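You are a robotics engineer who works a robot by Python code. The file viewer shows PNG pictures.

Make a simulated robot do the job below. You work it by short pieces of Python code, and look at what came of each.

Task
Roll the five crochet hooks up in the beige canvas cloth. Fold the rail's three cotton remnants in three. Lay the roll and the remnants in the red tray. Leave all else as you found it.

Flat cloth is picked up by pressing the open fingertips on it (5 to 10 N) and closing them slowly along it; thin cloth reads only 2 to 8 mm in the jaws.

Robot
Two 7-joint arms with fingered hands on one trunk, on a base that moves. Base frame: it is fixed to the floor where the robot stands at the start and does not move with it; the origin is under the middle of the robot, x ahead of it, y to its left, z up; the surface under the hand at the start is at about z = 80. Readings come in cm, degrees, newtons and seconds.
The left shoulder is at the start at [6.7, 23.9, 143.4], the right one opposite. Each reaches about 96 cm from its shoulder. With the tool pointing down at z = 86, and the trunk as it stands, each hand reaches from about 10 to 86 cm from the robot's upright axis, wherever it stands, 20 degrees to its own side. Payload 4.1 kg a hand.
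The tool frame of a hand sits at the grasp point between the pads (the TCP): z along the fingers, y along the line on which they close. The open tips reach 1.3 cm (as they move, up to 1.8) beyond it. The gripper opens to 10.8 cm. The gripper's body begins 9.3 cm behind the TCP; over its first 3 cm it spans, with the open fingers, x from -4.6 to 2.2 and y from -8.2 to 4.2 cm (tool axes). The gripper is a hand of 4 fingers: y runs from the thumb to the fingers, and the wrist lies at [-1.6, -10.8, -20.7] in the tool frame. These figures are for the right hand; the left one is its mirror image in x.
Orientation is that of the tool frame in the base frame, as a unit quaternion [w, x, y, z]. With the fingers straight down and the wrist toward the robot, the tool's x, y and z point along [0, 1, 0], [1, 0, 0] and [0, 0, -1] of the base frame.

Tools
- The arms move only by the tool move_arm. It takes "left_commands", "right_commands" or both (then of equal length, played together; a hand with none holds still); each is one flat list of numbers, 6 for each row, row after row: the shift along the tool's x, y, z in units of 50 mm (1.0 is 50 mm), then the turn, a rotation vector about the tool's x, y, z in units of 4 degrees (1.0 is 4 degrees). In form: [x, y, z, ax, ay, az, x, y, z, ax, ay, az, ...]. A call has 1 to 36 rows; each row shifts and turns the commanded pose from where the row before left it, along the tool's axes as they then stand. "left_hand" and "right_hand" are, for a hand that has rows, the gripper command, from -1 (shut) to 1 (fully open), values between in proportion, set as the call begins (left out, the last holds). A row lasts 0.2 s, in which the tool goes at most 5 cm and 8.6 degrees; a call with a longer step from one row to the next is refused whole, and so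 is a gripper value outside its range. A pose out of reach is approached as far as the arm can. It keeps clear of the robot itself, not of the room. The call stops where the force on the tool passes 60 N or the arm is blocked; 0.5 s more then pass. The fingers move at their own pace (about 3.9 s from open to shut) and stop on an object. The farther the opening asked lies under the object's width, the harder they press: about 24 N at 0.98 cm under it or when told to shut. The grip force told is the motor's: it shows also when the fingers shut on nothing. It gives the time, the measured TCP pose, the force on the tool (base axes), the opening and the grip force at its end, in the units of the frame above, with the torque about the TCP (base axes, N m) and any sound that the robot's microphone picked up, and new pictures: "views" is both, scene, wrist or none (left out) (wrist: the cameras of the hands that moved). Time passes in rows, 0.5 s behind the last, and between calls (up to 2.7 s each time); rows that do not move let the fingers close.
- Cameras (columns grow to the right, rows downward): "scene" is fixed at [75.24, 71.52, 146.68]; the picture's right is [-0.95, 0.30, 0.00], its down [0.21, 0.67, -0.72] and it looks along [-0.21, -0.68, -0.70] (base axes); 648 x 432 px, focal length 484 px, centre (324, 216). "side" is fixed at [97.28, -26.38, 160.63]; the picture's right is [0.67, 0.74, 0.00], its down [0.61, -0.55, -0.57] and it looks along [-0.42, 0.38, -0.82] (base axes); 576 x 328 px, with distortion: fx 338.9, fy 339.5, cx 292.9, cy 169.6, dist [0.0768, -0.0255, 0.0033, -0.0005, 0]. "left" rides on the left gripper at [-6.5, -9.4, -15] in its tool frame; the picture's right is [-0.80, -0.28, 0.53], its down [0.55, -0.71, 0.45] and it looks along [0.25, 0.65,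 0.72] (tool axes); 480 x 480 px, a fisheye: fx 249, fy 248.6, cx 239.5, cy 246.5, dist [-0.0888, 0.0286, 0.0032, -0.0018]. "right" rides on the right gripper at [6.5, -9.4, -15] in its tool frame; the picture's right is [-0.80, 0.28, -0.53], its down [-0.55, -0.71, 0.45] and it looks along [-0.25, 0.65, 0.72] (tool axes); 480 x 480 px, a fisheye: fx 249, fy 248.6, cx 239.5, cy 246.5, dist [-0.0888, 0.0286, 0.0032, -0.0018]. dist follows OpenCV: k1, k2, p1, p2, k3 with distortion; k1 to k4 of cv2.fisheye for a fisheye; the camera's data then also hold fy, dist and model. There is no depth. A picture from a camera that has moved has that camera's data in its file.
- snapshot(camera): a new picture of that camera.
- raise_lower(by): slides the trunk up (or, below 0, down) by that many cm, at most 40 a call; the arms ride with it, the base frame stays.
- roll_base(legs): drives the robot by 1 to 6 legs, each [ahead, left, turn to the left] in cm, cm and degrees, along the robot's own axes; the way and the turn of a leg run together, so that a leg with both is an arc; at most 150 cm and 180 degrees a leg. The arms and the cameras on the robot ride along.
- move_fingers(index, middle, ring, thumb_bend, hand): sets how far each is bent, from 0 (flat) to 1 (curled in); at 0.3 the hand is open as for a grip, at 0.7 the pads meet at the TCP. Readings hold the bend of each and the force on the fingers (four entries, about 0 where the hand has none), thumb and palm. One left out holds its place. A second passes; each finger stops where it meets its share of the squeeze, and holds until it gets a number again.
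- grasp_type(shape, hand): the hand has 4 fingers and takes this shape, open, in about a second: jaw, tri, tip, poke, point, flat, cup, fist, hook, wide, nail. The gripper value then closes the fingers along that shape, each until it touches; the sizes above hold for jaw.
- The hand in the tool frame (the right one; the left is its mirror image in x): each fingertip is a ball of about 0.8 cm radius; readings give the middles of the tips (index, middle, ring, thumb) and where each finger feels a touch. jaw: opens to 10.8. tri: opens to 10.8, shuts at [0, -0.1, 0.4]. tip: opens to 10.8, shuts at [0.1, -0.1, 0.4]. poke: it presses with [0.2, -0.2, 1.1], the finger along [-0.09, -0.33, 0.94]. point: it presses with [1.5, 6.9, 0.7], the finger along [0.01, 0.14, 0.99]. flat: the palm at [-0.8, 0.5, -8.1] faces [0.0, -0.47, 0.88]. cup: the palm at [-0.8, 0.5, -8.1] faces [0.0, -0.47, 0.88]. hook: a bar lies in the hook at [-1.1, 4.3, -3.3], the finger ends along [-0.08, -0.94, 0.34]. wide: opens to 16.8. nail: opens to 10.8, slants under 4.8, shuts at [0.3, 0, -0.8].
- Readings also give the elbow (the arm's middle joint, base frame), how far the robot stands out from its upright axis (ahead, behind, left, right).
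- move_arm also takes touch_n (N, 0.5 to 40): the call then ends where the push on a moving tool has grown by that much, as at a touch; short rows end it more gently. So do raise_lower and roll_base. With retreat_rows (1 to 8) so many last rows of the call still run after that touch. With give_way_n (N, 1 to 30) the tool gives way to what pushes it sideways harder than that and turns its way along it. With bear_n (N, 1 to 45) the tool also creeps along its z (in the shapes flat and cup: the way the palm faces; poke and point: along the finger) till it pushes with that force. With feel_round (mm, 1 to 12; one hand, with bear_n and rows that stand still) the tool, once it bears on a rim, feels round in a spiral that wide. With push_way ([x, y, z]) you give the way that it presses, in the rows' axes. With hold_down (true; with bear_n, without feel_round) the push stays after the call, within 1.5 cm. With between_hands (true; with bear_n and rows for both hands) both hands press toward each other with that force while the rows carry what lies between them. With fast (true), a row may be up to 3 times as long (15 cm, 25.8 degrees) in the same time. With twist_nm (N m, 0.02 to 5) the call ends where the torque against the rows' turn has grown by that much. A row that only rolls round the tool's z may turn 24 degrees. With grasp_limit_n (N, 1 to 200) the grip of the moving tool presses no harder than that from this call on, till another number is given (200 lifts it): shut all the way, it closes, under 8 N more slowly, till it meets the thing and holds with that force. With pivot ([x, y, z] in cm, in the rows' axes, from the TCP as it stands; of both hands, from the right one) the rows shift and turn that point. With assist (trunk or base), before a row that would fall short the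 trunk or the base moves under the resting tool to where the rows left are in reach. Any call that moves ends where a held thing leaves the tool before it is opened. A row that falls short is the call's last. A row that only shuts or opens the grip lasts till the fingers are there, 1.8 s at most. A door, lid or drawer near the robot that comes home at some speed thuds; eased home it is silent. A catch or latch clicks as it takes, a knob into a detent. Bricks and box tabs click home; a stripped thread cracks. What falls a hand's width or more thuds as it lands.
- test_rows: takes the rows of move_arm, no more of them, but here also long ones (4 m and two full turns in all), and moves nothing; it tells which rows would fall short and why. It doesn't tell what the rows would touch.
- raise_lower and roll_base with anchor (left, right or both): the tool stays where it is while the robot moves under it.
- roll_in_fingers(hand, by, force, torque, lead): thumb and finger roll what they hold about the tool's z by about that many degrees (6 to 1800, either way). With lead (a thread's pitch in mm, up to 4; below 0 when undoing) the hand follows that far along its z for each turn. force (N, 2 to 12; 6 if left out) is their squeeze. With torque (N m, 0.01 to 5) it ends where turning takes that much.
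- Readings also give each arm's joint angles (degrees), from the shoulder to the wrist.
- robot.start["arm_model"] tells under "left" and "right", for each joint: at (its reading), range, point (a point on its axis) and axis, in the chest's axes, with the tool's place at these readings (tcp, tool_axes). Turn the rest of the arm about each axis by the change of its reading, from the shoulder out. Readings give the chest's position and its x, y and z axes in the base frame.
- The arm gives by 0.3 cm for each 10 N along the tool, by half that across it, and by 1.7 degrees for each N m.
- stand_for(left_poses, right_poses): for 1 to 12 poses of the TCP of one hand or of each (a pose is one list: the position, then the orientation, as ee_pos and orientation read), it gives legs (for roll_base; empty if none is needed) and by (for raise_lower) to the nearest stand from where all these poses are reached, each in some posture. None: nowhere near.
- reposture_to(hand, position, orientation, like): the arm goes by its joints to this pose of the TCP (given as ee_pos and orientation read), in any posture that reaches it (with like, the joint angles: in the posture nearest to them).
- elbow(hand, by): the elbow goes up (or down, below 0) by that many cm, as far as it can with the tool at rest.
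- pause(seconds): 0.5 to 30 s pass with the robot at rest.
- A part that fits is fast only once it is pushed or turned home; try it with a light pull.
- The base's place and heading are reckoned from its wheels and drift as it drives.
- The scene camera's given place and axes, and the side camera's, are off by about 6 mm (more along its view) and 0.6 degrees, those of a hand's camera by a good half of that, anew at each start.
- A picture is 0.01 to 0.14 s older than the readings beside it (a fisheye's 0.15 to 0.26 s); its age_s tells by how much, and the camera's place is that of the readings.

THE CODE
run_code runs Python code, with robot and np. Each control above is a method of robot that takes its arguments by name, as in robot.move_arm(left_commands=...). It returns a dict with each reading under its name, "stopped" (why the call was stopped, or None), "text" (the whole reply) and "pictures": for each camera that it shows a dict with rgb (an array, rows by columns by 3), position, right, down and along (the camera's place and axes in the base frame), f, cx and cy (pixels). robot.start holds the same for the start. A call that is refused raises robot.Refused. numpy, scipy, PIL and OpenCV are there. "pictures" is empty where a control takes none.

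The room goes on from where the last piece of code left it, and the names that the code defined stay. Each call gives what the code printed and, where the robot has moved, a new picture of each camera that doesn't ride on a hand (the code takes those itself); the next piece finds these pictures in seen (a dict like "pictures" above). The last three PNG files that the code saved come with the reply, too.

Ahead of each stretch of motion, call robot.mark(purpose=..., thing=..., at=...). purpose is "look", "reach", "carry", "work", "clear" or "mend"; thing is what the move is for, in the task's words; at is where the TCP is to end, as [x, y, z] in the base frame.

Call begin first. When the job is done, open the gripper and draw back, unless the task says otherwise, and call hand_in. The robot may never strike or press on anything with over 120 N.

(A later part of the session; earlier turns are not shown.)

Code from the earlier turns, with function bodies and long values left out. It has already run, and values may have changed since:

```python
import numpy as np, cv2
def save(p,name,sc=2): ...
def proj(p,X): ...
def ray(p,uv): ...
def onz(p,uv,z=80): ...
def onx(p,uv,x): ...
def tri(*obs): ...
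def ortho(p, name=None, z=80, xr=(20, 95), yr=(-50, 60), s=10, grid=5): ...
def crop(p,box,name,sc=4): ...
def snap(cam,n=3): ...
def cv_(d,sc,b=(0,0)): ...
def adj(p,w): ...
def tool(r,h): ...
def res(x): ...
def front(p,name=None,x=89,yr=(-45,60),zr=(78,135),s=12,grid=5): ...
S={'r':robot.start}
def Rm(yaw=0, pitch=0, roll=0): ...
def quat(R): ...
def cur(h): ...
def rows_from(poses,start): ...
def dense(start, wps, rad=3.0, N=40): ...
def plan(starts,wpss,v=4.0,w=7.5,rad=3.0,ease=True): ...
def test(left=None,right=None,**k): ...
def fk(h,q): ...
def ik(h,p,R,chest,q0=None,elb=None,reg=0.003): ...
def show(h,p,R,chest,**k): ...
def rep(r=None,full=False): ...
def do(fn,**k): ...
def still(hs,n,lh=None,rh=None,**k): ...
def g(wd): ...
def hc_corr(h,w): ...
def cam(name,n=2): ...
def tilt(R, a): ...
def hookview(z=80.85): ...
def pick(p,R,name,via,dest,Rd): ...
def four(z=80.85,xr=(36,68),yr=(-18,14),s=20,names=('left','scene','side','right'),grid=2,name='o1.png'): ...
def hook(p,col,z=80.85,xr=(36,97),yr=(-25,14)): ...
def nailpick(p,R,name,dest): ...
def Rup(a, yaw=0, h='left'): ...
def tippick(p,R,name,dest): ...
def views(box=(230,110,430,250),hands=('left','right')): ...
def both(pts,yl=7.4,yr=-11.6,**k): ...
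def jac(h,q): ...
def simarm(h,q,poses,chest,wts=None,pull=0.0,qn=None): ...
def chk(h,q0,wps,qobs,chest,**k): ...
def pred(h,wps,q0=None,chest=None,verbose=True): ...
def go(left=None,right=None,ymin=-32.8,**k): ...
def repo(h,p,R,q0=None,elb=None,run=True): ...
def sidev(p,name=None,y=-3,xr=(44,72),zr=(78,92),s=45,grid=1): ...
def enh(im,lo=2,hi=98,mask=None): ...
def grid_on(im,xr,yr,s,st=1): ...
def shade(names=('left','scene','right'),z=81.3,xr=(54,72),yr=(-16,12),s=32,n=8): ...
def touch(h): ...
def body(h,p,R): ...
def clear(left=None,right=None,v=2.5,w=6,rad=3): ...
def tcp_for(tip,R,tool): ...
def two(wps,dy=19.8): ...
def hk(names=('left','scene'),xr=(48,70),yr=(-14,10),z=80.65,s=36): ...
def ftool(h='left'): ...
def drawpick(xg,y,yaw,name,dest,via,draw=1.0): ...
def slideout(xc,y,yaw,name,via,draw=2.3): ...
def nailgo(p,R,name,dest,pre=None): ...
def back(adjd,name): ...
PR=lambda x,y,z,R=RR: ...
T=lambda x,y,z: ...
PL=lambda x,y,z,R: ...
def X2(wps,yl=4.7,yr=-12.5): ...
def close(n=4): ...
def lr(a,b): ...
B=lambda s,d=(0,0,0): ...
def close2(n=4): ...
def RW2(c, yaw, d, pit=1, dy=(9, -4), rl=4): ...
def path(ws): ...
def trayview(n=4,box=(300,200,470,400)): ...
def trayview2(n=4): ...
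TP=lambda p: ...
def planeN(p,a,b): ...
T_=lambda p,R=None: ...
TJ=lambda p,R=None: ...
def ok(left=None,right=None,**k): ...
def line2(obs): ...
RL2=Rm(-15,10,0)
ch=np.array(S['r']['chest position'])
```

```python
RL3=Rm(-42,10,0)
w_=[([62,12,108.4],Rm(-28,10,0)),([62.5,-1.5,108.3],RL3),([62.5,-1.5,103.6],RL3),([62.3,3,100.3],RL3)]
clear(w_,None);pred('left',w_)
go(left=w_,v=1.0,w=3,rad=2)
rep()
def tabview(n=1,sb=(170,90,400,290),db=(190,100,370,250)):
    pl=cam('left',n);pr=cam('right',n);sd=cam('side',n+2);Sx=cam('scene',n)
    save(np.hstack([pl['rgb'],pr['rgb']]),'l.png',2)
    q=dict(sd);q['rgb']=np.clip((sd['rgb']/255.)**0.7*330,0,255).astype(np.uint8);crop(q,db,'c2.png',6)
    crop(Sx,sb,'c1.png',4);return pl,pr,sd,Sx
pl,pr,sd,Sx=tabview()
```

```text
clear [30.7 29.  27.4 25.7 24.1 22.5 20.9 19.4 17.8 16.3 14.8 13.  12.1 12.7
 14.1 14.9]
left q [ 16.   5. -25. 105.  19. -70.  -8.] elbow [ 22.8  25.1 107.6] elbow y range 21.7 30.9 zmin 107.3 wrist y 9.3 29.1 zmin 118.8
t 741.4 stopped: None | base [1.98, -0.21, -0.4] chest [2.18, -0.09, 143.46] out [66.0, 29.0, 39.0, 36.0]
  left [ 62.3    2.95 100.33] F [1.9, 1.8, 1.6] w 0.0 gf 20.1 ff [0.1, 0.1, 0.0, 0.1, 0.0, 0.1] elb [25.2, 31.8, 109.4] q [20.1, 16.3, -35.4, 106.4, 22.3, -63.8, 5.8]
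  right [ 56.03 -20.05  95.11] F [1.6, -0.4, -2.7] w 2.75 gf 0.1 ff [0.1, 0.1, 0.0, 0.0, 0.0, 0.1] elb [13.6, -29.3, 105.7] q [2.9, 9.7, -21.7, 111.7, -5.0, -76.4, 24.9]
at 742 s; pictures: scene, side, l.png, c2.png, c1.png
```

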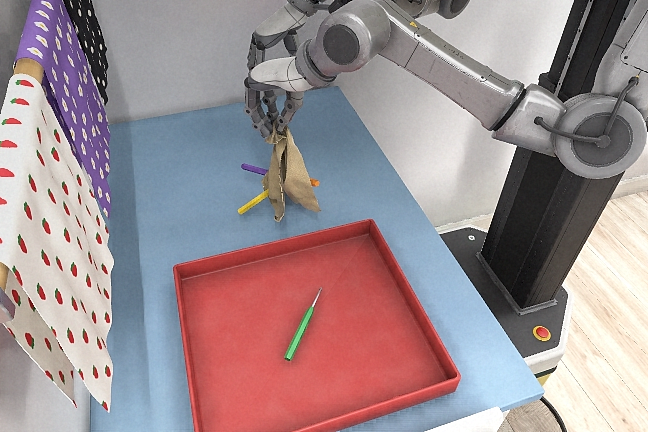

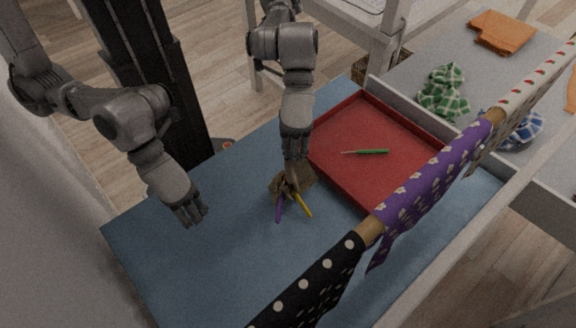

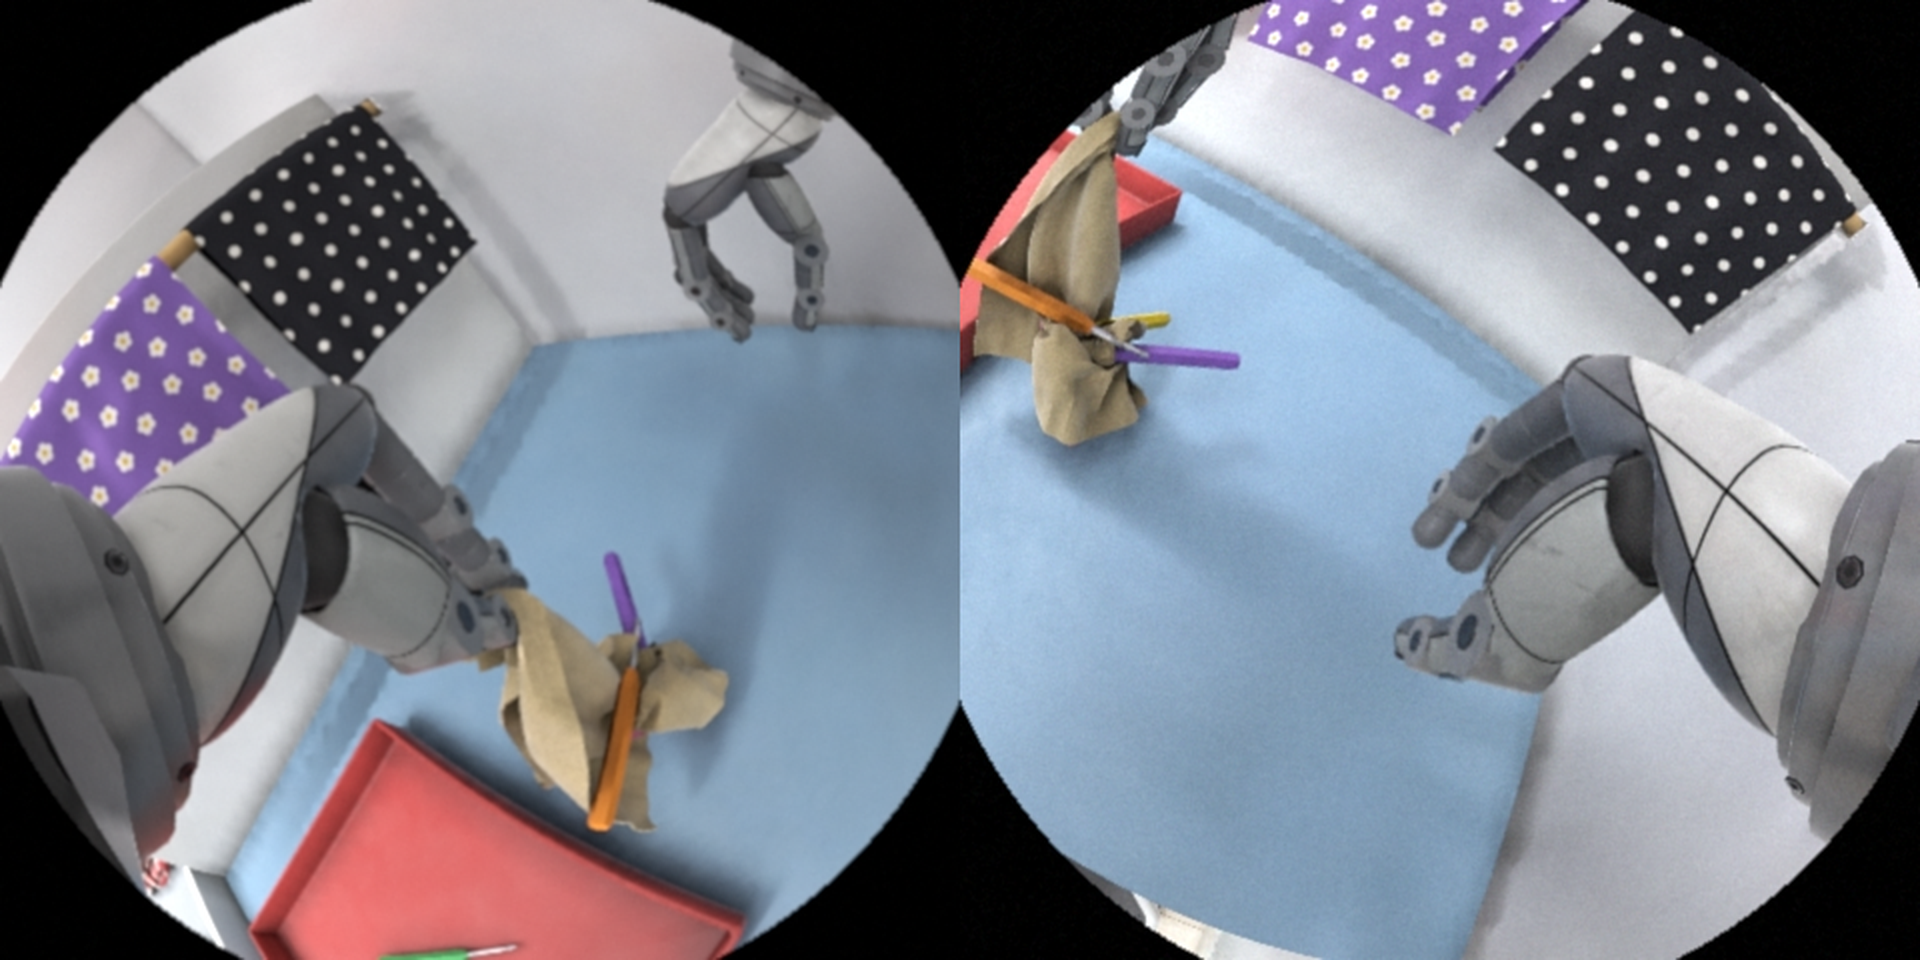

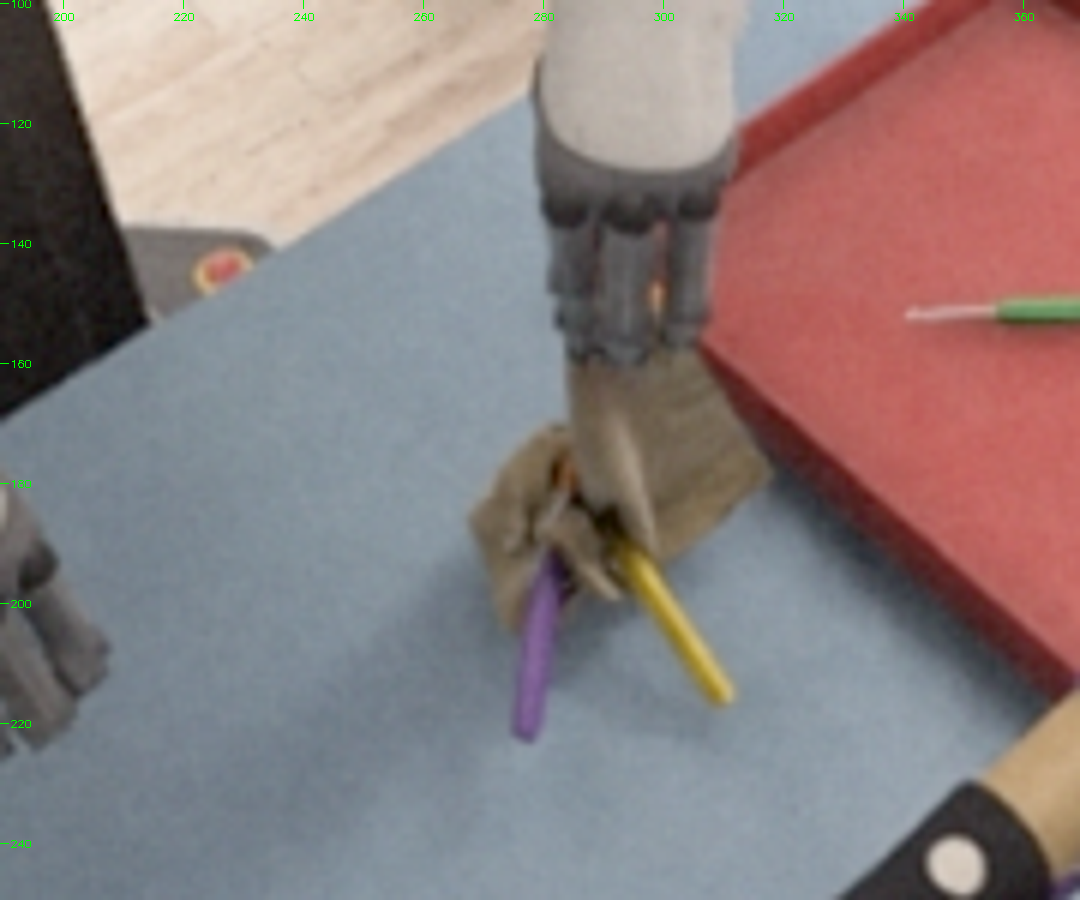

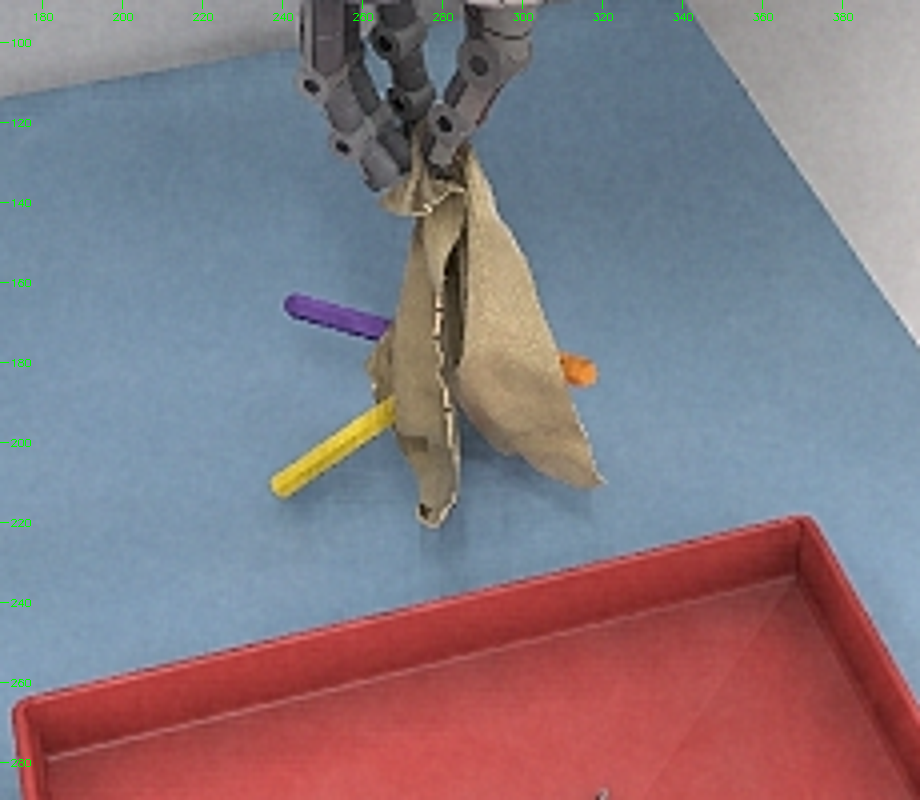

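```python
w_=[([59.5,6,94],RL3),([54.5,9.3,86],RL3)]
robot.mark(purpose='mend',thing='beige canvas cloth',at=[54.5,9.3,86])
go(left=w_,v=0.9,w=3,rad=3,touch_n=8)
rep()
pl,pr,sd,Sx=tabview(2)
```

```text
t 749.6 stopped: None | base [1.98, -0.21, -0.4] chest [2.1, -0.06, 143.46] out [61.0, 29.0, 44.0, 36.0]
  left [54.5   9.37 86.03] F [1.7, 2.5, -0.5] w 0.0 gf 20.0 ff [0.1, 0.1, 0.0, 0.0, 0.1, 0.0] elb [14.7, 35.7, 107.4] q [4.7, 21.1, -37.7, 100.5, 21.0, -43.9, -2.4]
  right [ 56.02 -20.04  95.12] F [1.7, -0.4, -2.8] w 2.75 gf 0.0 ff [0.0, 0.0, 0.1, 0.0, 0.1, 0.0] elb [13.6, -29.3, 105.7] q [2.9, 9.7, -21.7, 111.6, -5.0, -76.4, 24.9]
at 750 s; pictures: scene, side, l.png, c2.png, c1.png
```

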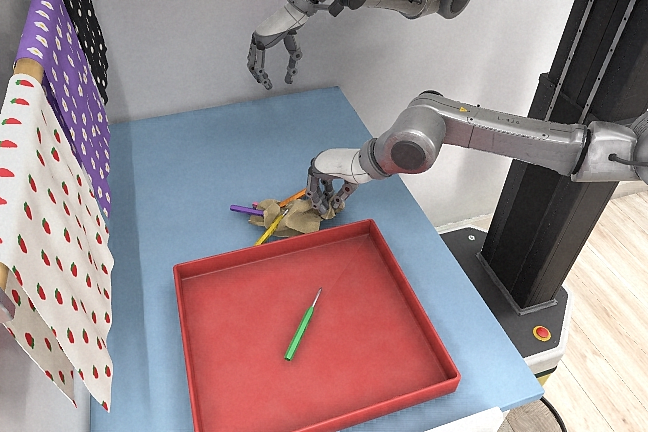

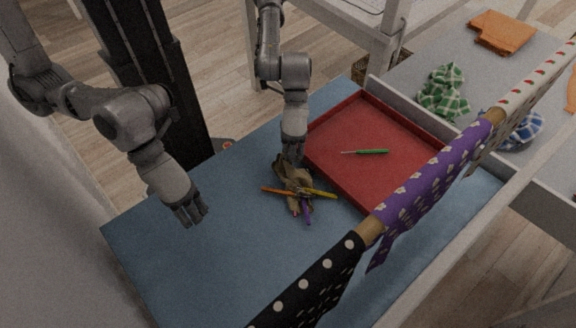

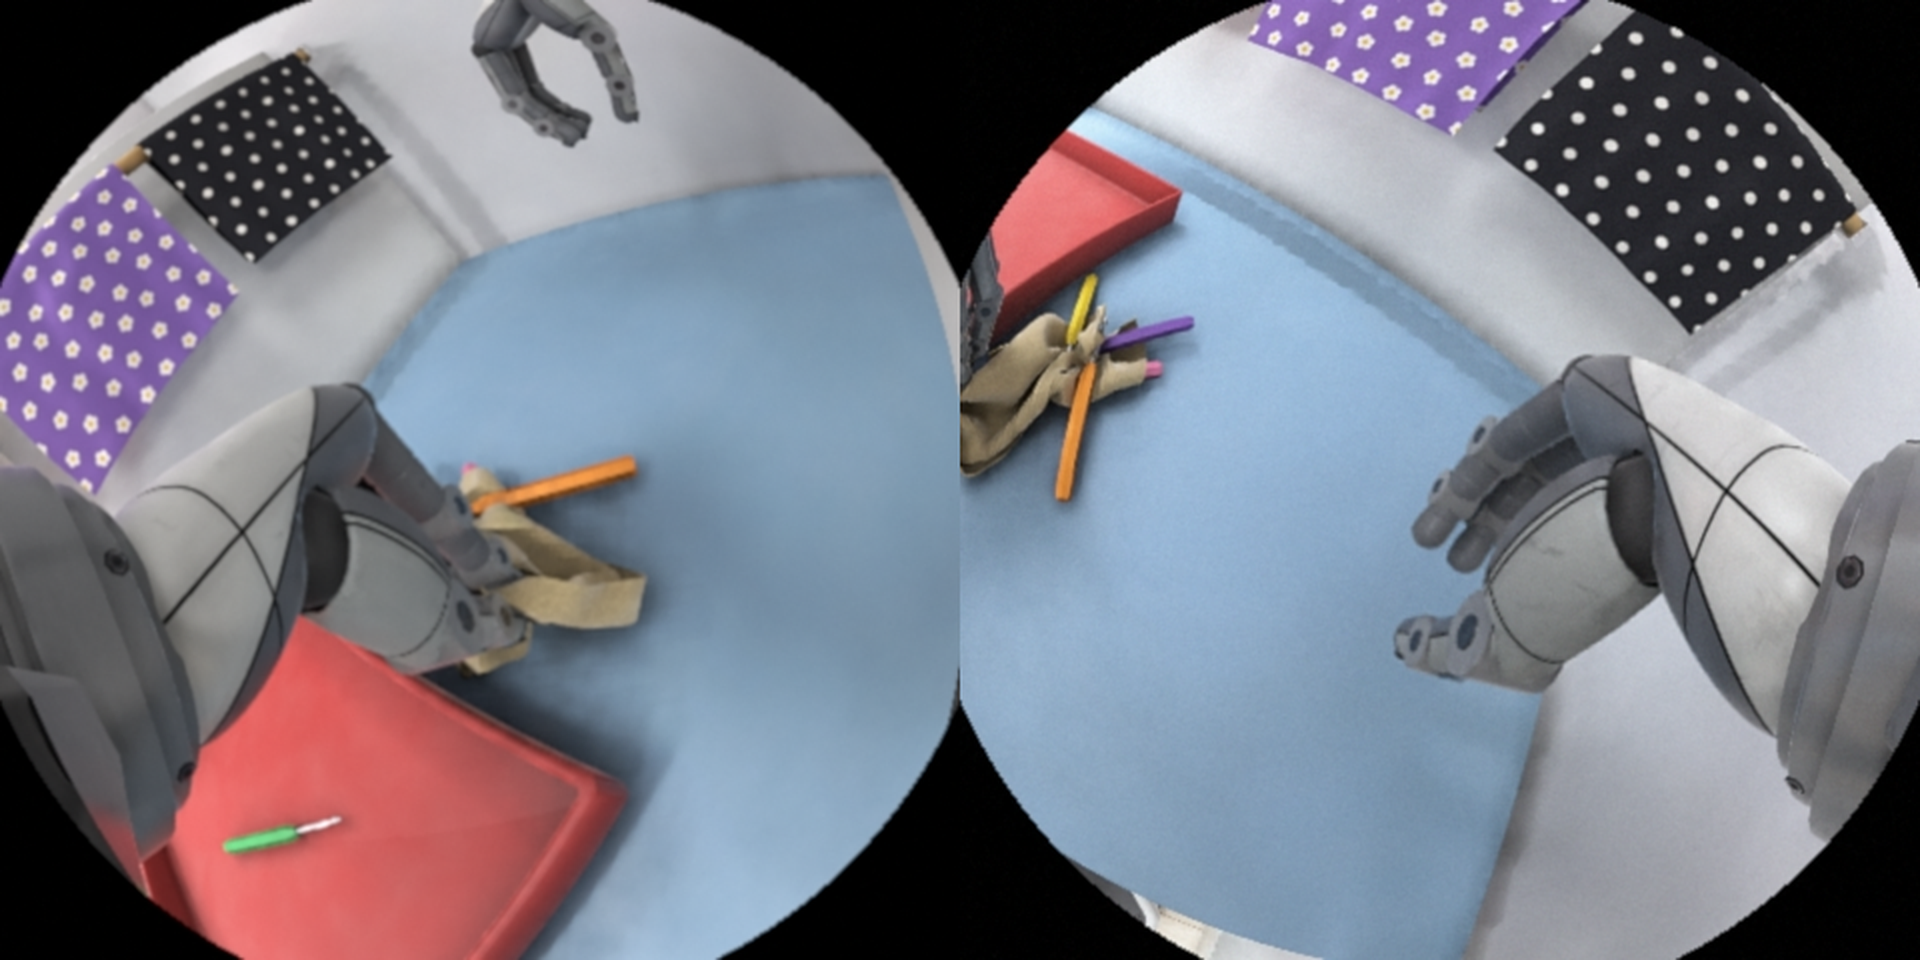

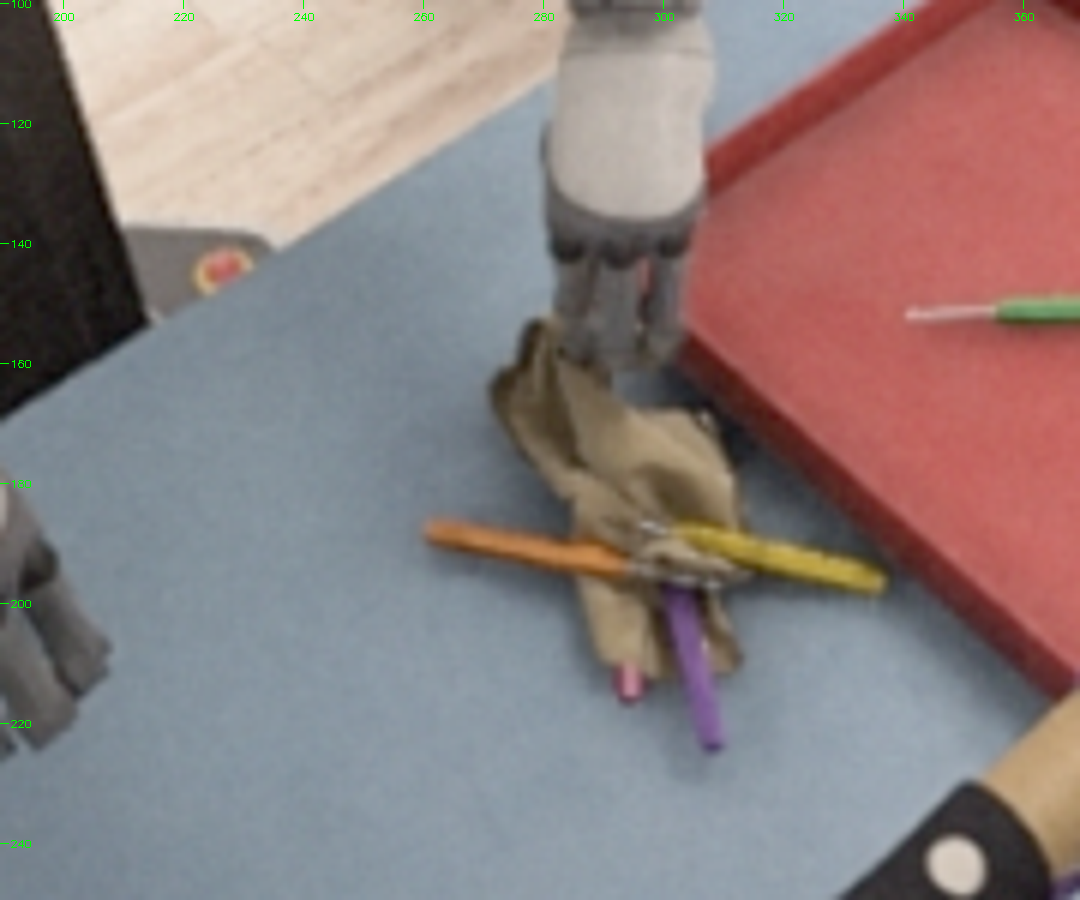

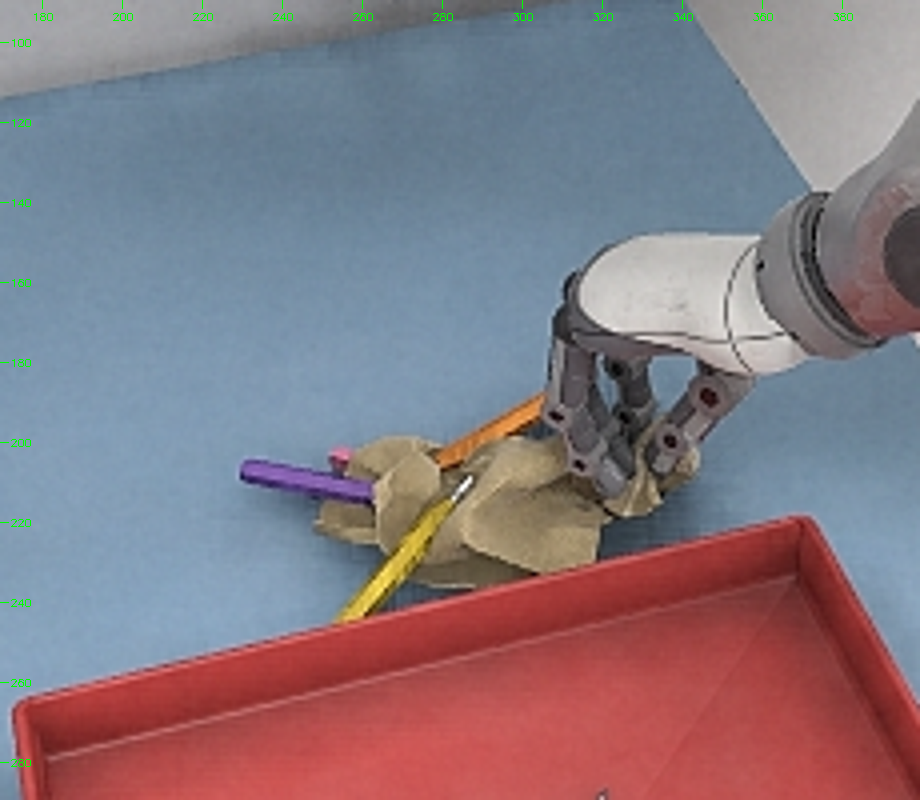

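```python
pr=cam('right',4);sd=cam('side',8);Sx=cam('scene',4)
crop(pr,(0,125,135,260),'a.png',8);crop(Sx,(220,175,350,255),'b.png',9)
q=dict(sd);q['rgb']=np.clip((sd['rgb']/255.)**0.7*330,0,255).astype(np.uint8);crop(q,(252,145,345,232),'c.png',12)
```

```text
at 754 s; pictures: a.png, b.png, c.png
```

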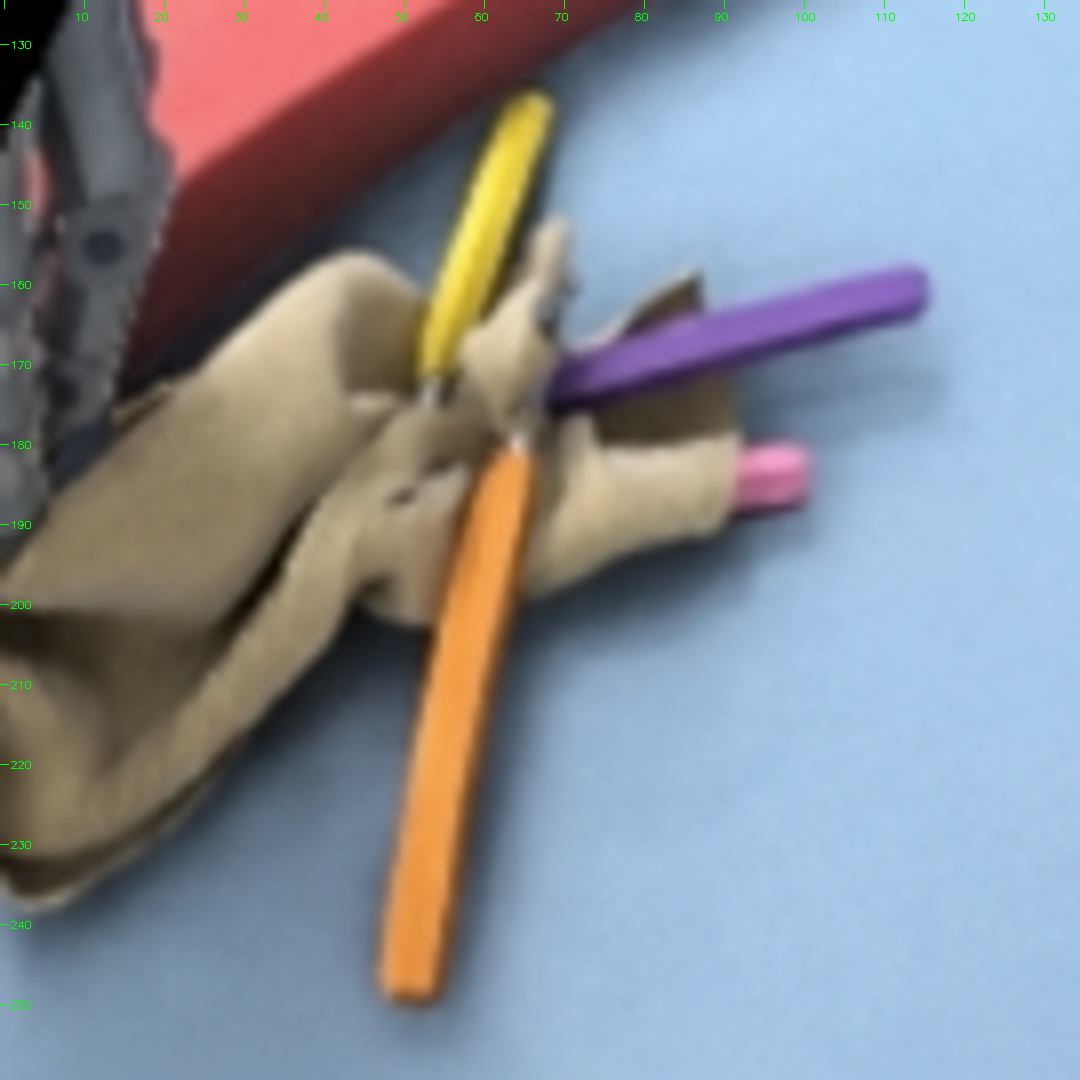

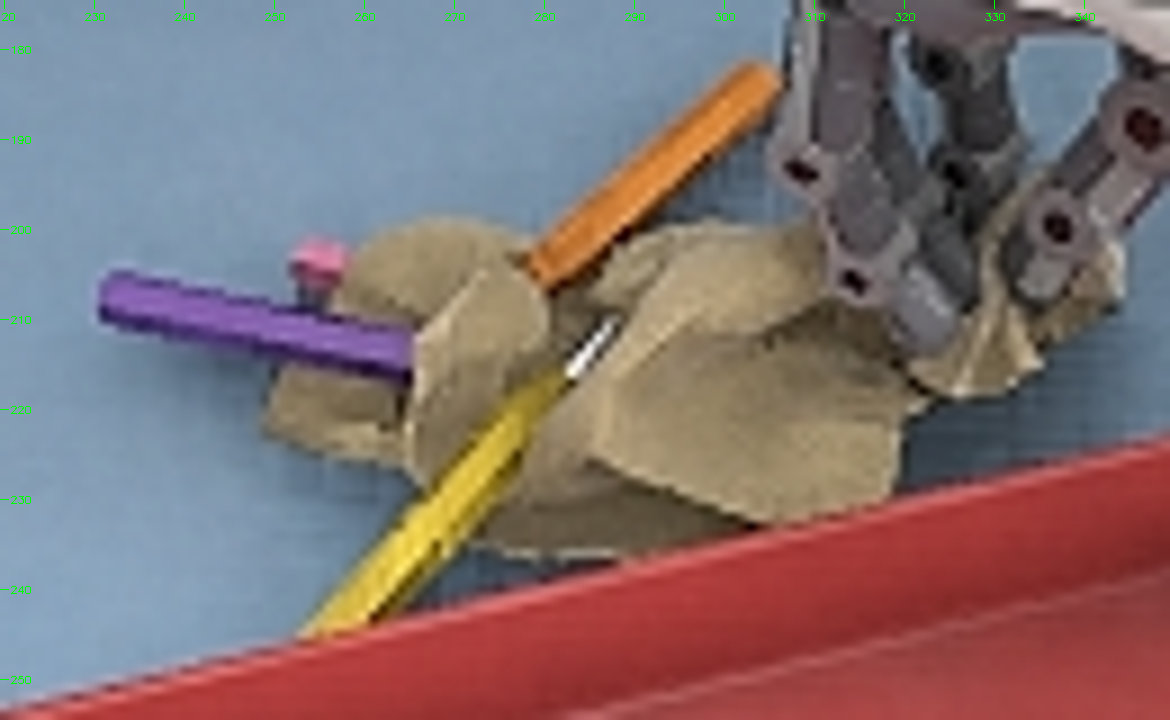

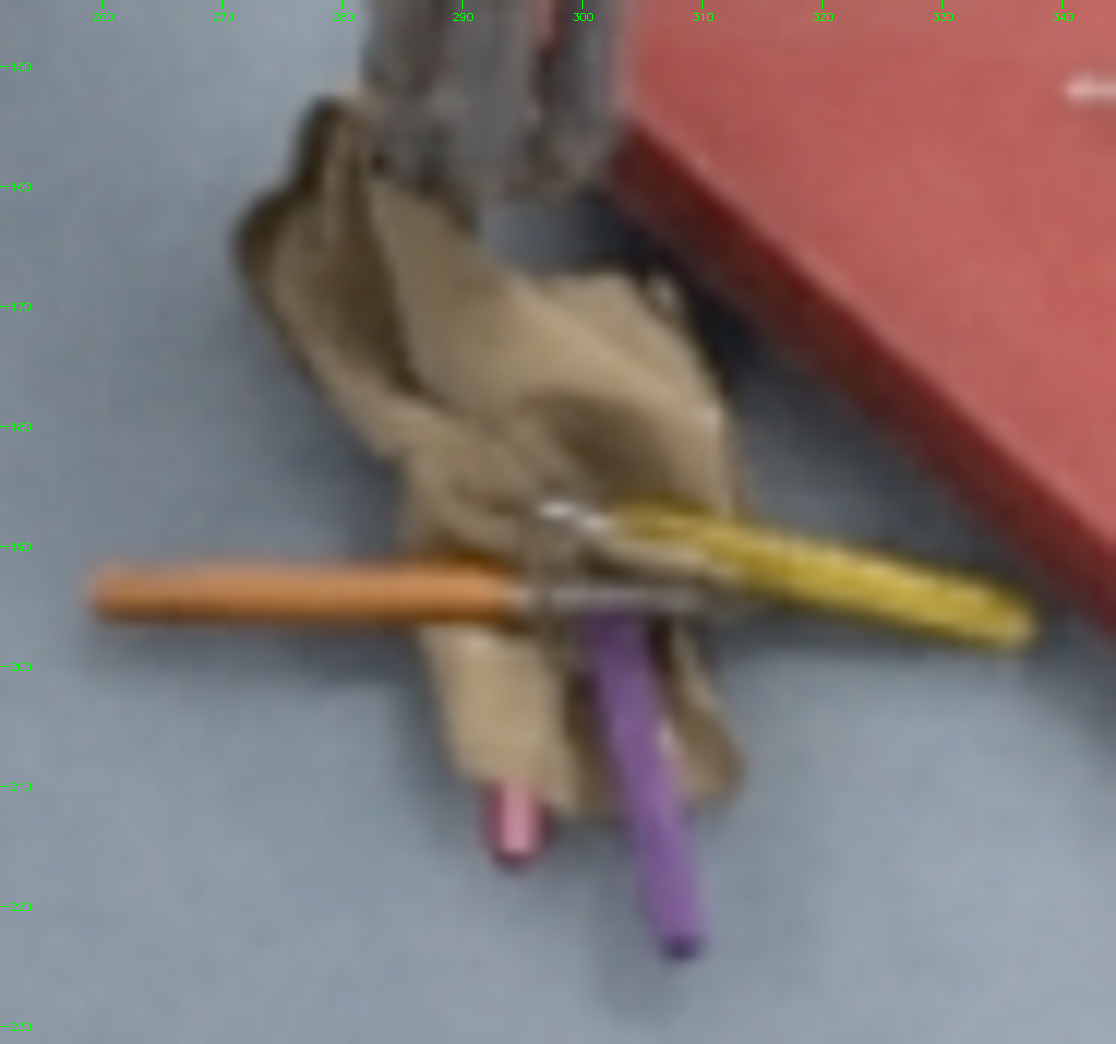

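```python
D={'orange end':((50.5,248),(304.5,182.5),(259.5,194)),'orange nose':((64,181),(279,205),(294,194)),
'yellow nose':((53.5,171.5),(282,216.5),(302.5,188)),'purple end':((114,160.5),(231,207.5),(308,223)),'pink end':((100,184),(253,204),(294.3,215.5))}
for k,(a,b,c) in D.items(): print(k,tri((pr,a),(Sx,b),(sd,c)))
print('yellow end',tri((pr,(66,137.5)),(sd,(337,196.5))))
print('yellow hole',tri((pr,(53,175)),(Sx,(287.5,210.5)),(sd,(296.5,186.7))))
print('purple nose',tri((pr,(69,173)),(sd,(302.3,195.5))))
print(line2([(pr,(114,160.5),(72,172)),(Sx,(231,207.5),(264,214)),(sd,(308,223),(302.5,197))]))
```

```text
orange end (array([55.36, -1.89, 80.98]), [1.21, 0.62, 0.73])
orange nose (array([62.71,  4.04, 82.4 ]), [0.11, 0.04, 0.08])
yellow nose (array([62.87,  7.01, 82.22]), [0.01, 0.05, 0.06])
purple end (array([71.45,  1.22, 81.9 ]), [0.02, 0.16, 0.16])
pink end (array([67.11,  0.3 , 80.73]), [0.07, 0.12, 0.15])
yellow end (array([70.42, 12.74, 80.89]), [0.03, 0.03])
yellow hole (array([61.75,  6.03, 82.74]), [0.29, 0.25, 0.2])
purple nose (array([64.5 ,  5.23, 81.97]), [0.25, 0.25])
(array([54.79738951, 11.40594277, 80.95637592]), array([ 0.85207546, -0.52154659,  0.04423303]))
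at 754 s; pictures: none, as the robot has not moved
```

```python
ue=np.array([71.45,1.22,81.9]);ua=np.array([-0.853,0.522,0])
gp=ue+ua*2.6
for yw,pt,rl in[(57,0,0),(50,0,0),(57,8,0),(57,5,-5)]:
    R=Rm(yw,pt,rl);w_=[([62,-10,92],Rm(yw/2,0,0)),([gp[0],gp[1],87],R),([gp[0],gp[1],81.3],R)]
    print(yw,pt,rl,test(None,w_)['text'][:150].replace('\n',' '));pred('right',w_)
clear(None,w_)
```

```text
57 0 0 every row is in reach right fingertips at the last pose, as now bent (base frame): [[69.7, 4.9, 80.9], [71.3, 3.9, 80.9], [72.7, 2.9, 81.3], [68.1, 0.
right q [ 41.   1. -41.  44.  48. -40. -30.] elbow [ 35.8 -19.6 115.7] elbow y range -29.9 -19.6 zmin 105.9 wrist y -21.1 -7.4 zmin 102.0
50 0 0 every row is in reach right fingertips at the last pose, as now bent (base frame): [[70.0, 4.8, 80.9], [71.5, 3.6, 80.9], [72.8, 2.5, 81.3], [67.9, 0.
right q [ 38.   1. -40.  47.  38. -39. -18.] elbow [ 34.4 -19.6 114.5] elbow y range -29.4 -19.6 zmin 105.9 wrist y -21.0 -6.8 zmin 102.0
57 8 0 every row is in reach right fingertips at the last pose, as now bent (base frame): [[69.7, 4.9, 81.2], [71.3, 3.9, 81.2], [72.7, 2.9, 81.6], [68.1, 0.
right q [ 37.   5. -42.  49.  55. -34. -36.] elbow [ 34.4 -22.1 114.3] elbow y range -29.9 -22.1 zmin 105.9 wrist y -21.1 -9.7 zmin 100.3
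57 5 -5 every row is in reach right fingertips at the last pose, as now bent (base frame): [[69.7, 4.9, 81.0], [71.3, 3.9, 81.2], [72.7, 2.9, 81.7], [68.1, 0.
right q [ 36.   4. -44.  51.  43. -34. -27.] elbow [ 33.6 -21.7 113.7] elbow y range -29.9 -21.7 zmin 105.9 wrist y -21.1 -7.9 zmin 101.0
clear [22.9 21.4 19.3 17.3 15.4 13.8 12.4 11.   9.8  8.8  8.1  7.1  6.1  5.8]
at 758 s; pictures: scene, side
```

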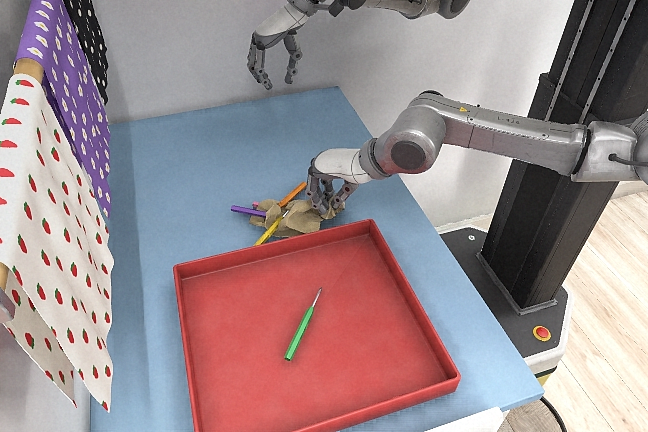

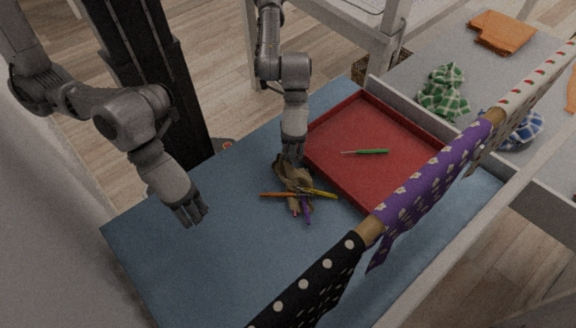

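```python
RG=Rm(57,2,0)
robot.mark(purpose='mend',thing='purple crochet hook',at=[float(gp[0]),float(gp[1]),81.4])
go(right=[([62,-10,92],Rm(28,0,0)),([gp[0],gp[1],88],RG),([gp[0],gp[1],84.6],RG)],rh=g(1.3),v=2.2,w=6,rad=2.5)
rep(full=True)
pr=cam('right',3);pl=cam('left',2);sd=cam('side',5);Sx=cam('scene',3)
crop(pr,(60,200,330,420),'a.png',4);crop(Sx,(200,160,350,260),'b.png',8)
q=dict(sd);q['rgb']=np.clip((sd['rgb']/255.)**0.7*330,0,255).astype(np.uint8);crop(q,(252,145,345,232),'c.png',10)
```

```text
t 761.6 stopped: None | base [1.98, -0.21, -0.4] chest [2.26, -0.0, 143.46] out [74.0, 29.0, 44.0, 32.0]
  left [54.51  9.4  86.02] F [1.7, 2.8, -0.7] w 0.0 gf 19.6 ff [0.0, 0.0, 0.1, 0.1, 0.1, 0.0] elb [14.6, 35.7, 107.4] q [4.6, 21.1, -37.7, 100.7, 20.8, -44.0, -2.3]
     tips [[54.19, 8.63, 85.69], [55.33, 10.0, 85.58], [56.35, 11.36, 85.91], [53.76, 10.15, 85.4]] tool [[-0.79, 0.22, 0.37], [0.99, 0.13, 0.47], [2.69, 0.04, 0.12], [0.06, -1.15, 0.43]] [0.7, 0.71, 0.72, 0.7]
  right [69.32  2.58 84.64] F [1.8, -0.3, 0.8] w 1.19 gf 0.1 ff [0.0, 0.0, 0.0, 0.1, 0.0, 0.0] elb [35.4, -23.8, 115.1] q [39.3, 7.6, -47.4, 57.3, 47.0, -42.4, -19.8]
     tips [[69.34, 4.31, 84.15], [70.97, 3.2, 84.22], [72.24, 2.27, 84.58], [68.51, 1.38, 84.27]] tool [[0.93, 1.45, 0.53], [-1.04, 1.41, 0.46], [-2.61, 1.34, 0.1], [0.02, -1.46, 0.33]] [0.65, 0.66, 0.65, 0.66]
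at 762 s; pictures: scene, side, a.png, b.png, c.png
```

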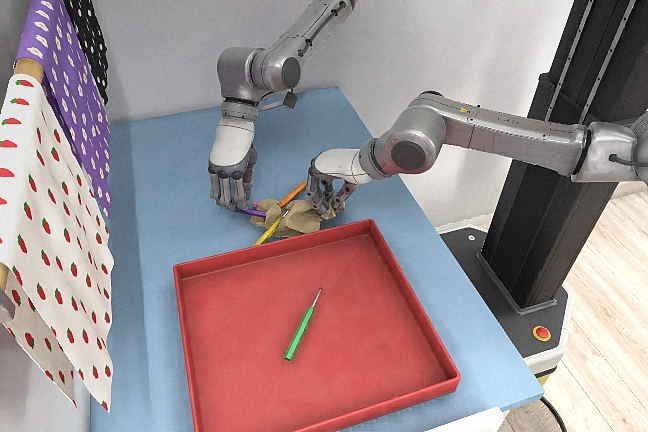

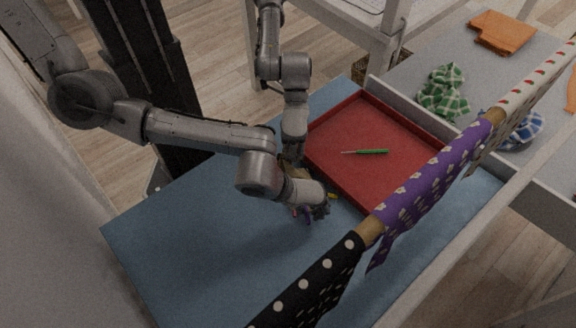

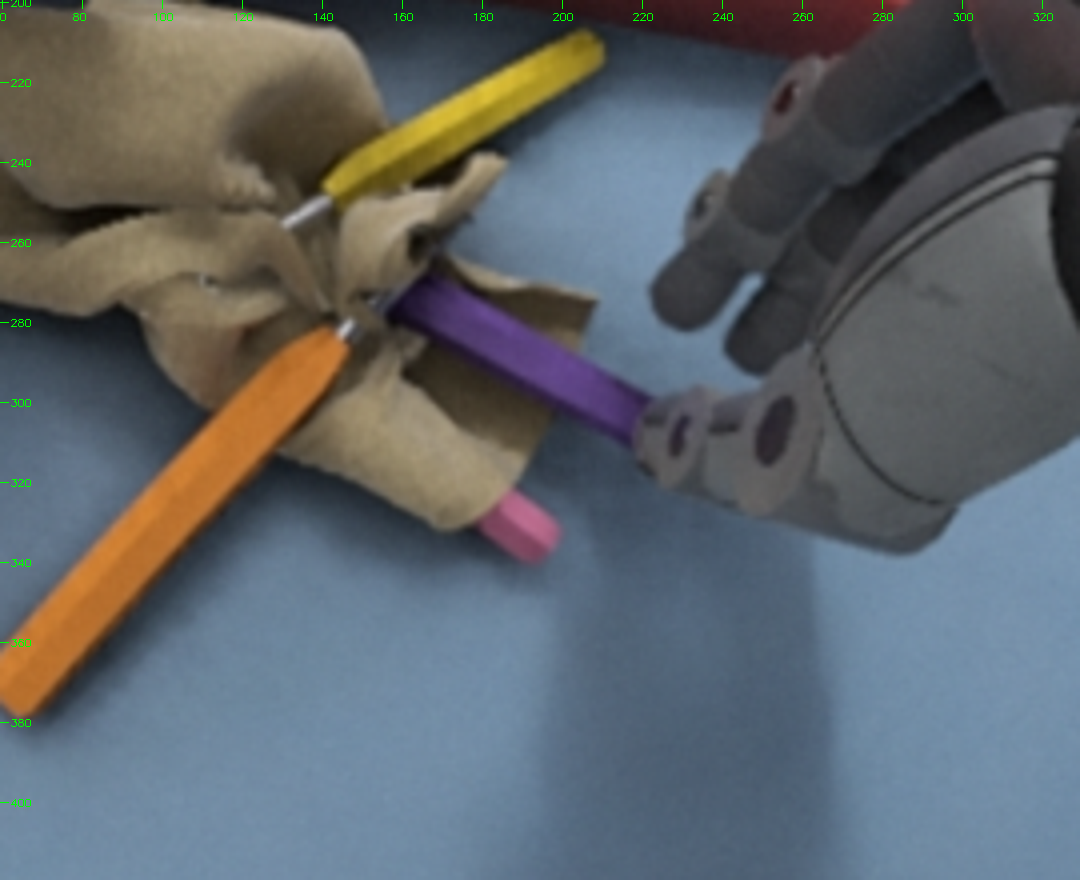

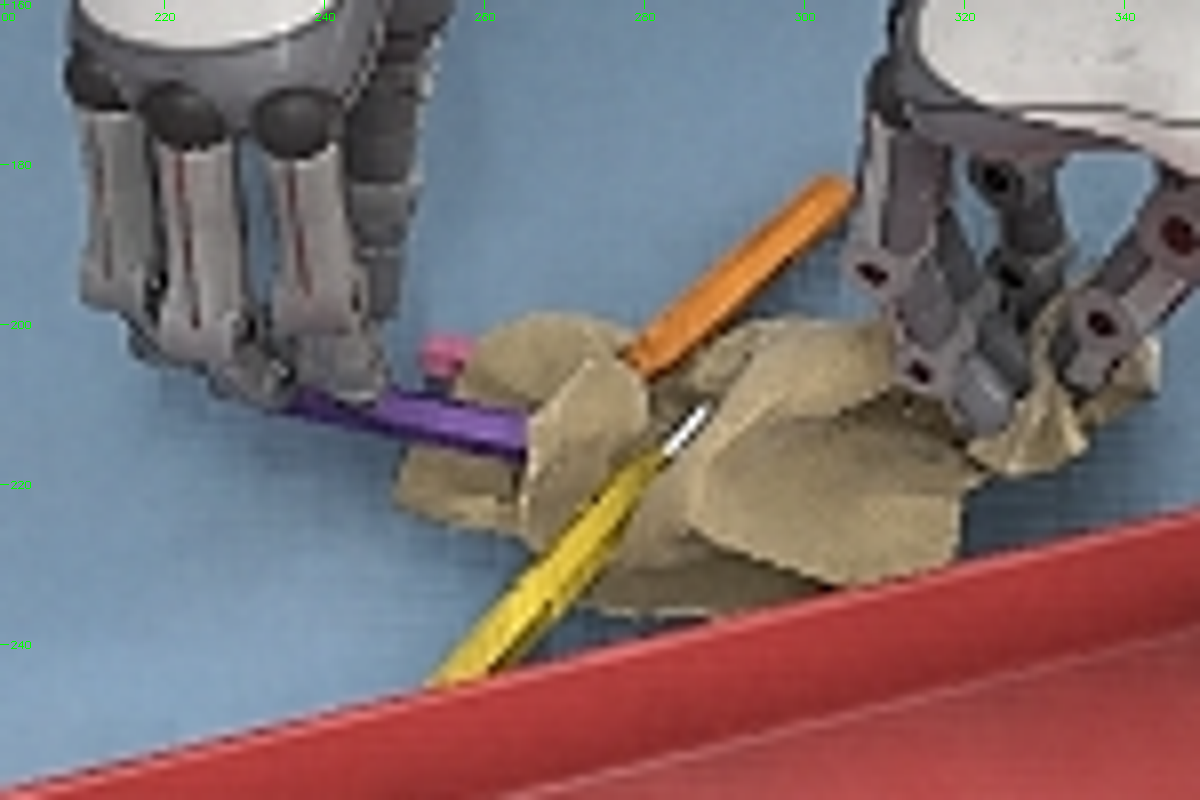

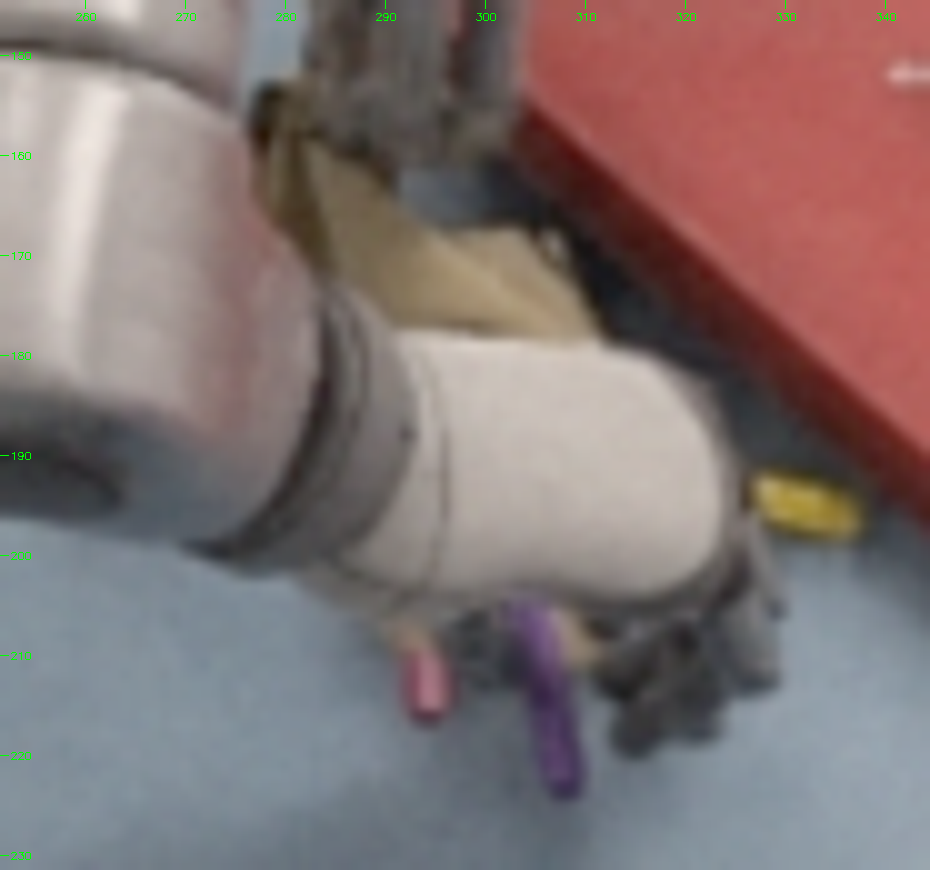

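```python
x0,u0=line2([(pr,(163,273.5),(219,304)),(Sx,(236,209.3),(264,213.8)),(sd,(307.7,223),(304.5,206))]);u0*=-np.sign(u0[0]);print(x0,u0)
p,R=cur('right')
for xx in(71.3,70.2,69.3,68.5,67):
    q=x0+u0*(xx-x0[0])/u0[0];print(q.round(2),R.inv().apply(q-p).round(2))
print('corner',tri((pr,(209,274)),(Sx,(248.7,221))),'pink end',tri((pr,(196,336.5)),(Sx,(253,204)),(sd,(294.3,215.3))))
```

```text
[54.74315052 11.28329269 81.3300201 ] [-0.85464316  0.51918594 -0.00557028]
[71.3   1.23 81.44] [-2.4  -0.13  3.2 ]
[70.2   1.89 81.43] [-1.11 -0.18  3.21]
[69.3   2.44 81.42] [-0.06 -0.22  3.21]
[68.5   2.93 81.42] [ 0.88 -0.25  3.21]
[67.    3.84 81.41] [ 2.63 -0.31  3.22]
corner (array([68.93,  5.34, 81.21]), [0.12, 0.12]) pink end (array([66.99,  0.22, 80.6 ]), [0.23, 0.21, 0.23])
at 762 s; pictures: none, as the robot has not moved
```

```python
t=p+R.apply([-0.1,-0.18,0]);t[2]=81.45
go(right=[(t,RG)],v=0.4,ease=False,touch_n=9)
rep(full=True);touch('right');print(S['r']['right_touch'])
pr=cam('right',2);crop(pr,(100,220,300,380),'a.png',5)
```

```text
t 764.0 stopped: None | base [1.98, -0.21, -0.4] chest [2.25, 0.01, 143.46] out [74.0, 29.0, 44.0, 31.0]
  left [54.51  9.41 86.03] F [1.6, 2.7, -0.9] w 0.0 gf 20.2 ff [0.0, 0.0, 0.0, 0.0, 0.0, 0.1] elb [14.6, 35.7, 107.4] q [4.6, 21.1, -37.7, 100.7, 20.8, -44.0, -2.3]
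     tips [[54.19, 8.64, 85.7], [55.33, 10.01, 85.59], [56.35, 11.37, 85.92], [53.76, 10.16, 85.41]] tool [[-0.79, 0.22, 0.37], [0.99, 0.13, 0.47], [2.69, 0.04, 0.12], [0.06, -1.15, 0.43]] [0.7, 0.71, 0.72, 0.7]
  right [69.28  2.45 81.42] F [1.1, -1.9, 1.6] w 1.21 gf 0.1 ff [0.1, 0.1, 0.0, 0.1, 0.2, 0.0] elb [35.7, -22.0, 115.4] q [40.4, 5.0, -47.9, 48.5, 51.9, -37.2, -26.2]
     tips [[69.3, 4.19, 80.94], [70.93, 3.07, 81.0], [72.2, 2.14, 81.36], [68.47, 1.25, 81.04]] tool [[0.93, 1.45, 0.53], [-1.04, 1.41, 0.46], [-2.61, 1.34, 0.1], [0.02, -1.46, 0.33]] [0.65, 0.65, 0.65, 0.65]
right touch [] [0.1, 0.1, 0.0, 0.1, 0.2, 0.0]
Traceback (most recent call last):
  File "code274", line 3, in <module>
    rep(full=True);touch('right');print(S['r']['right_touch'])
                                        ~~~~~~^^^^^^^^^^^^^^^
KeyError: 'right_touch'
at 764 s; pictures: scene, side
```

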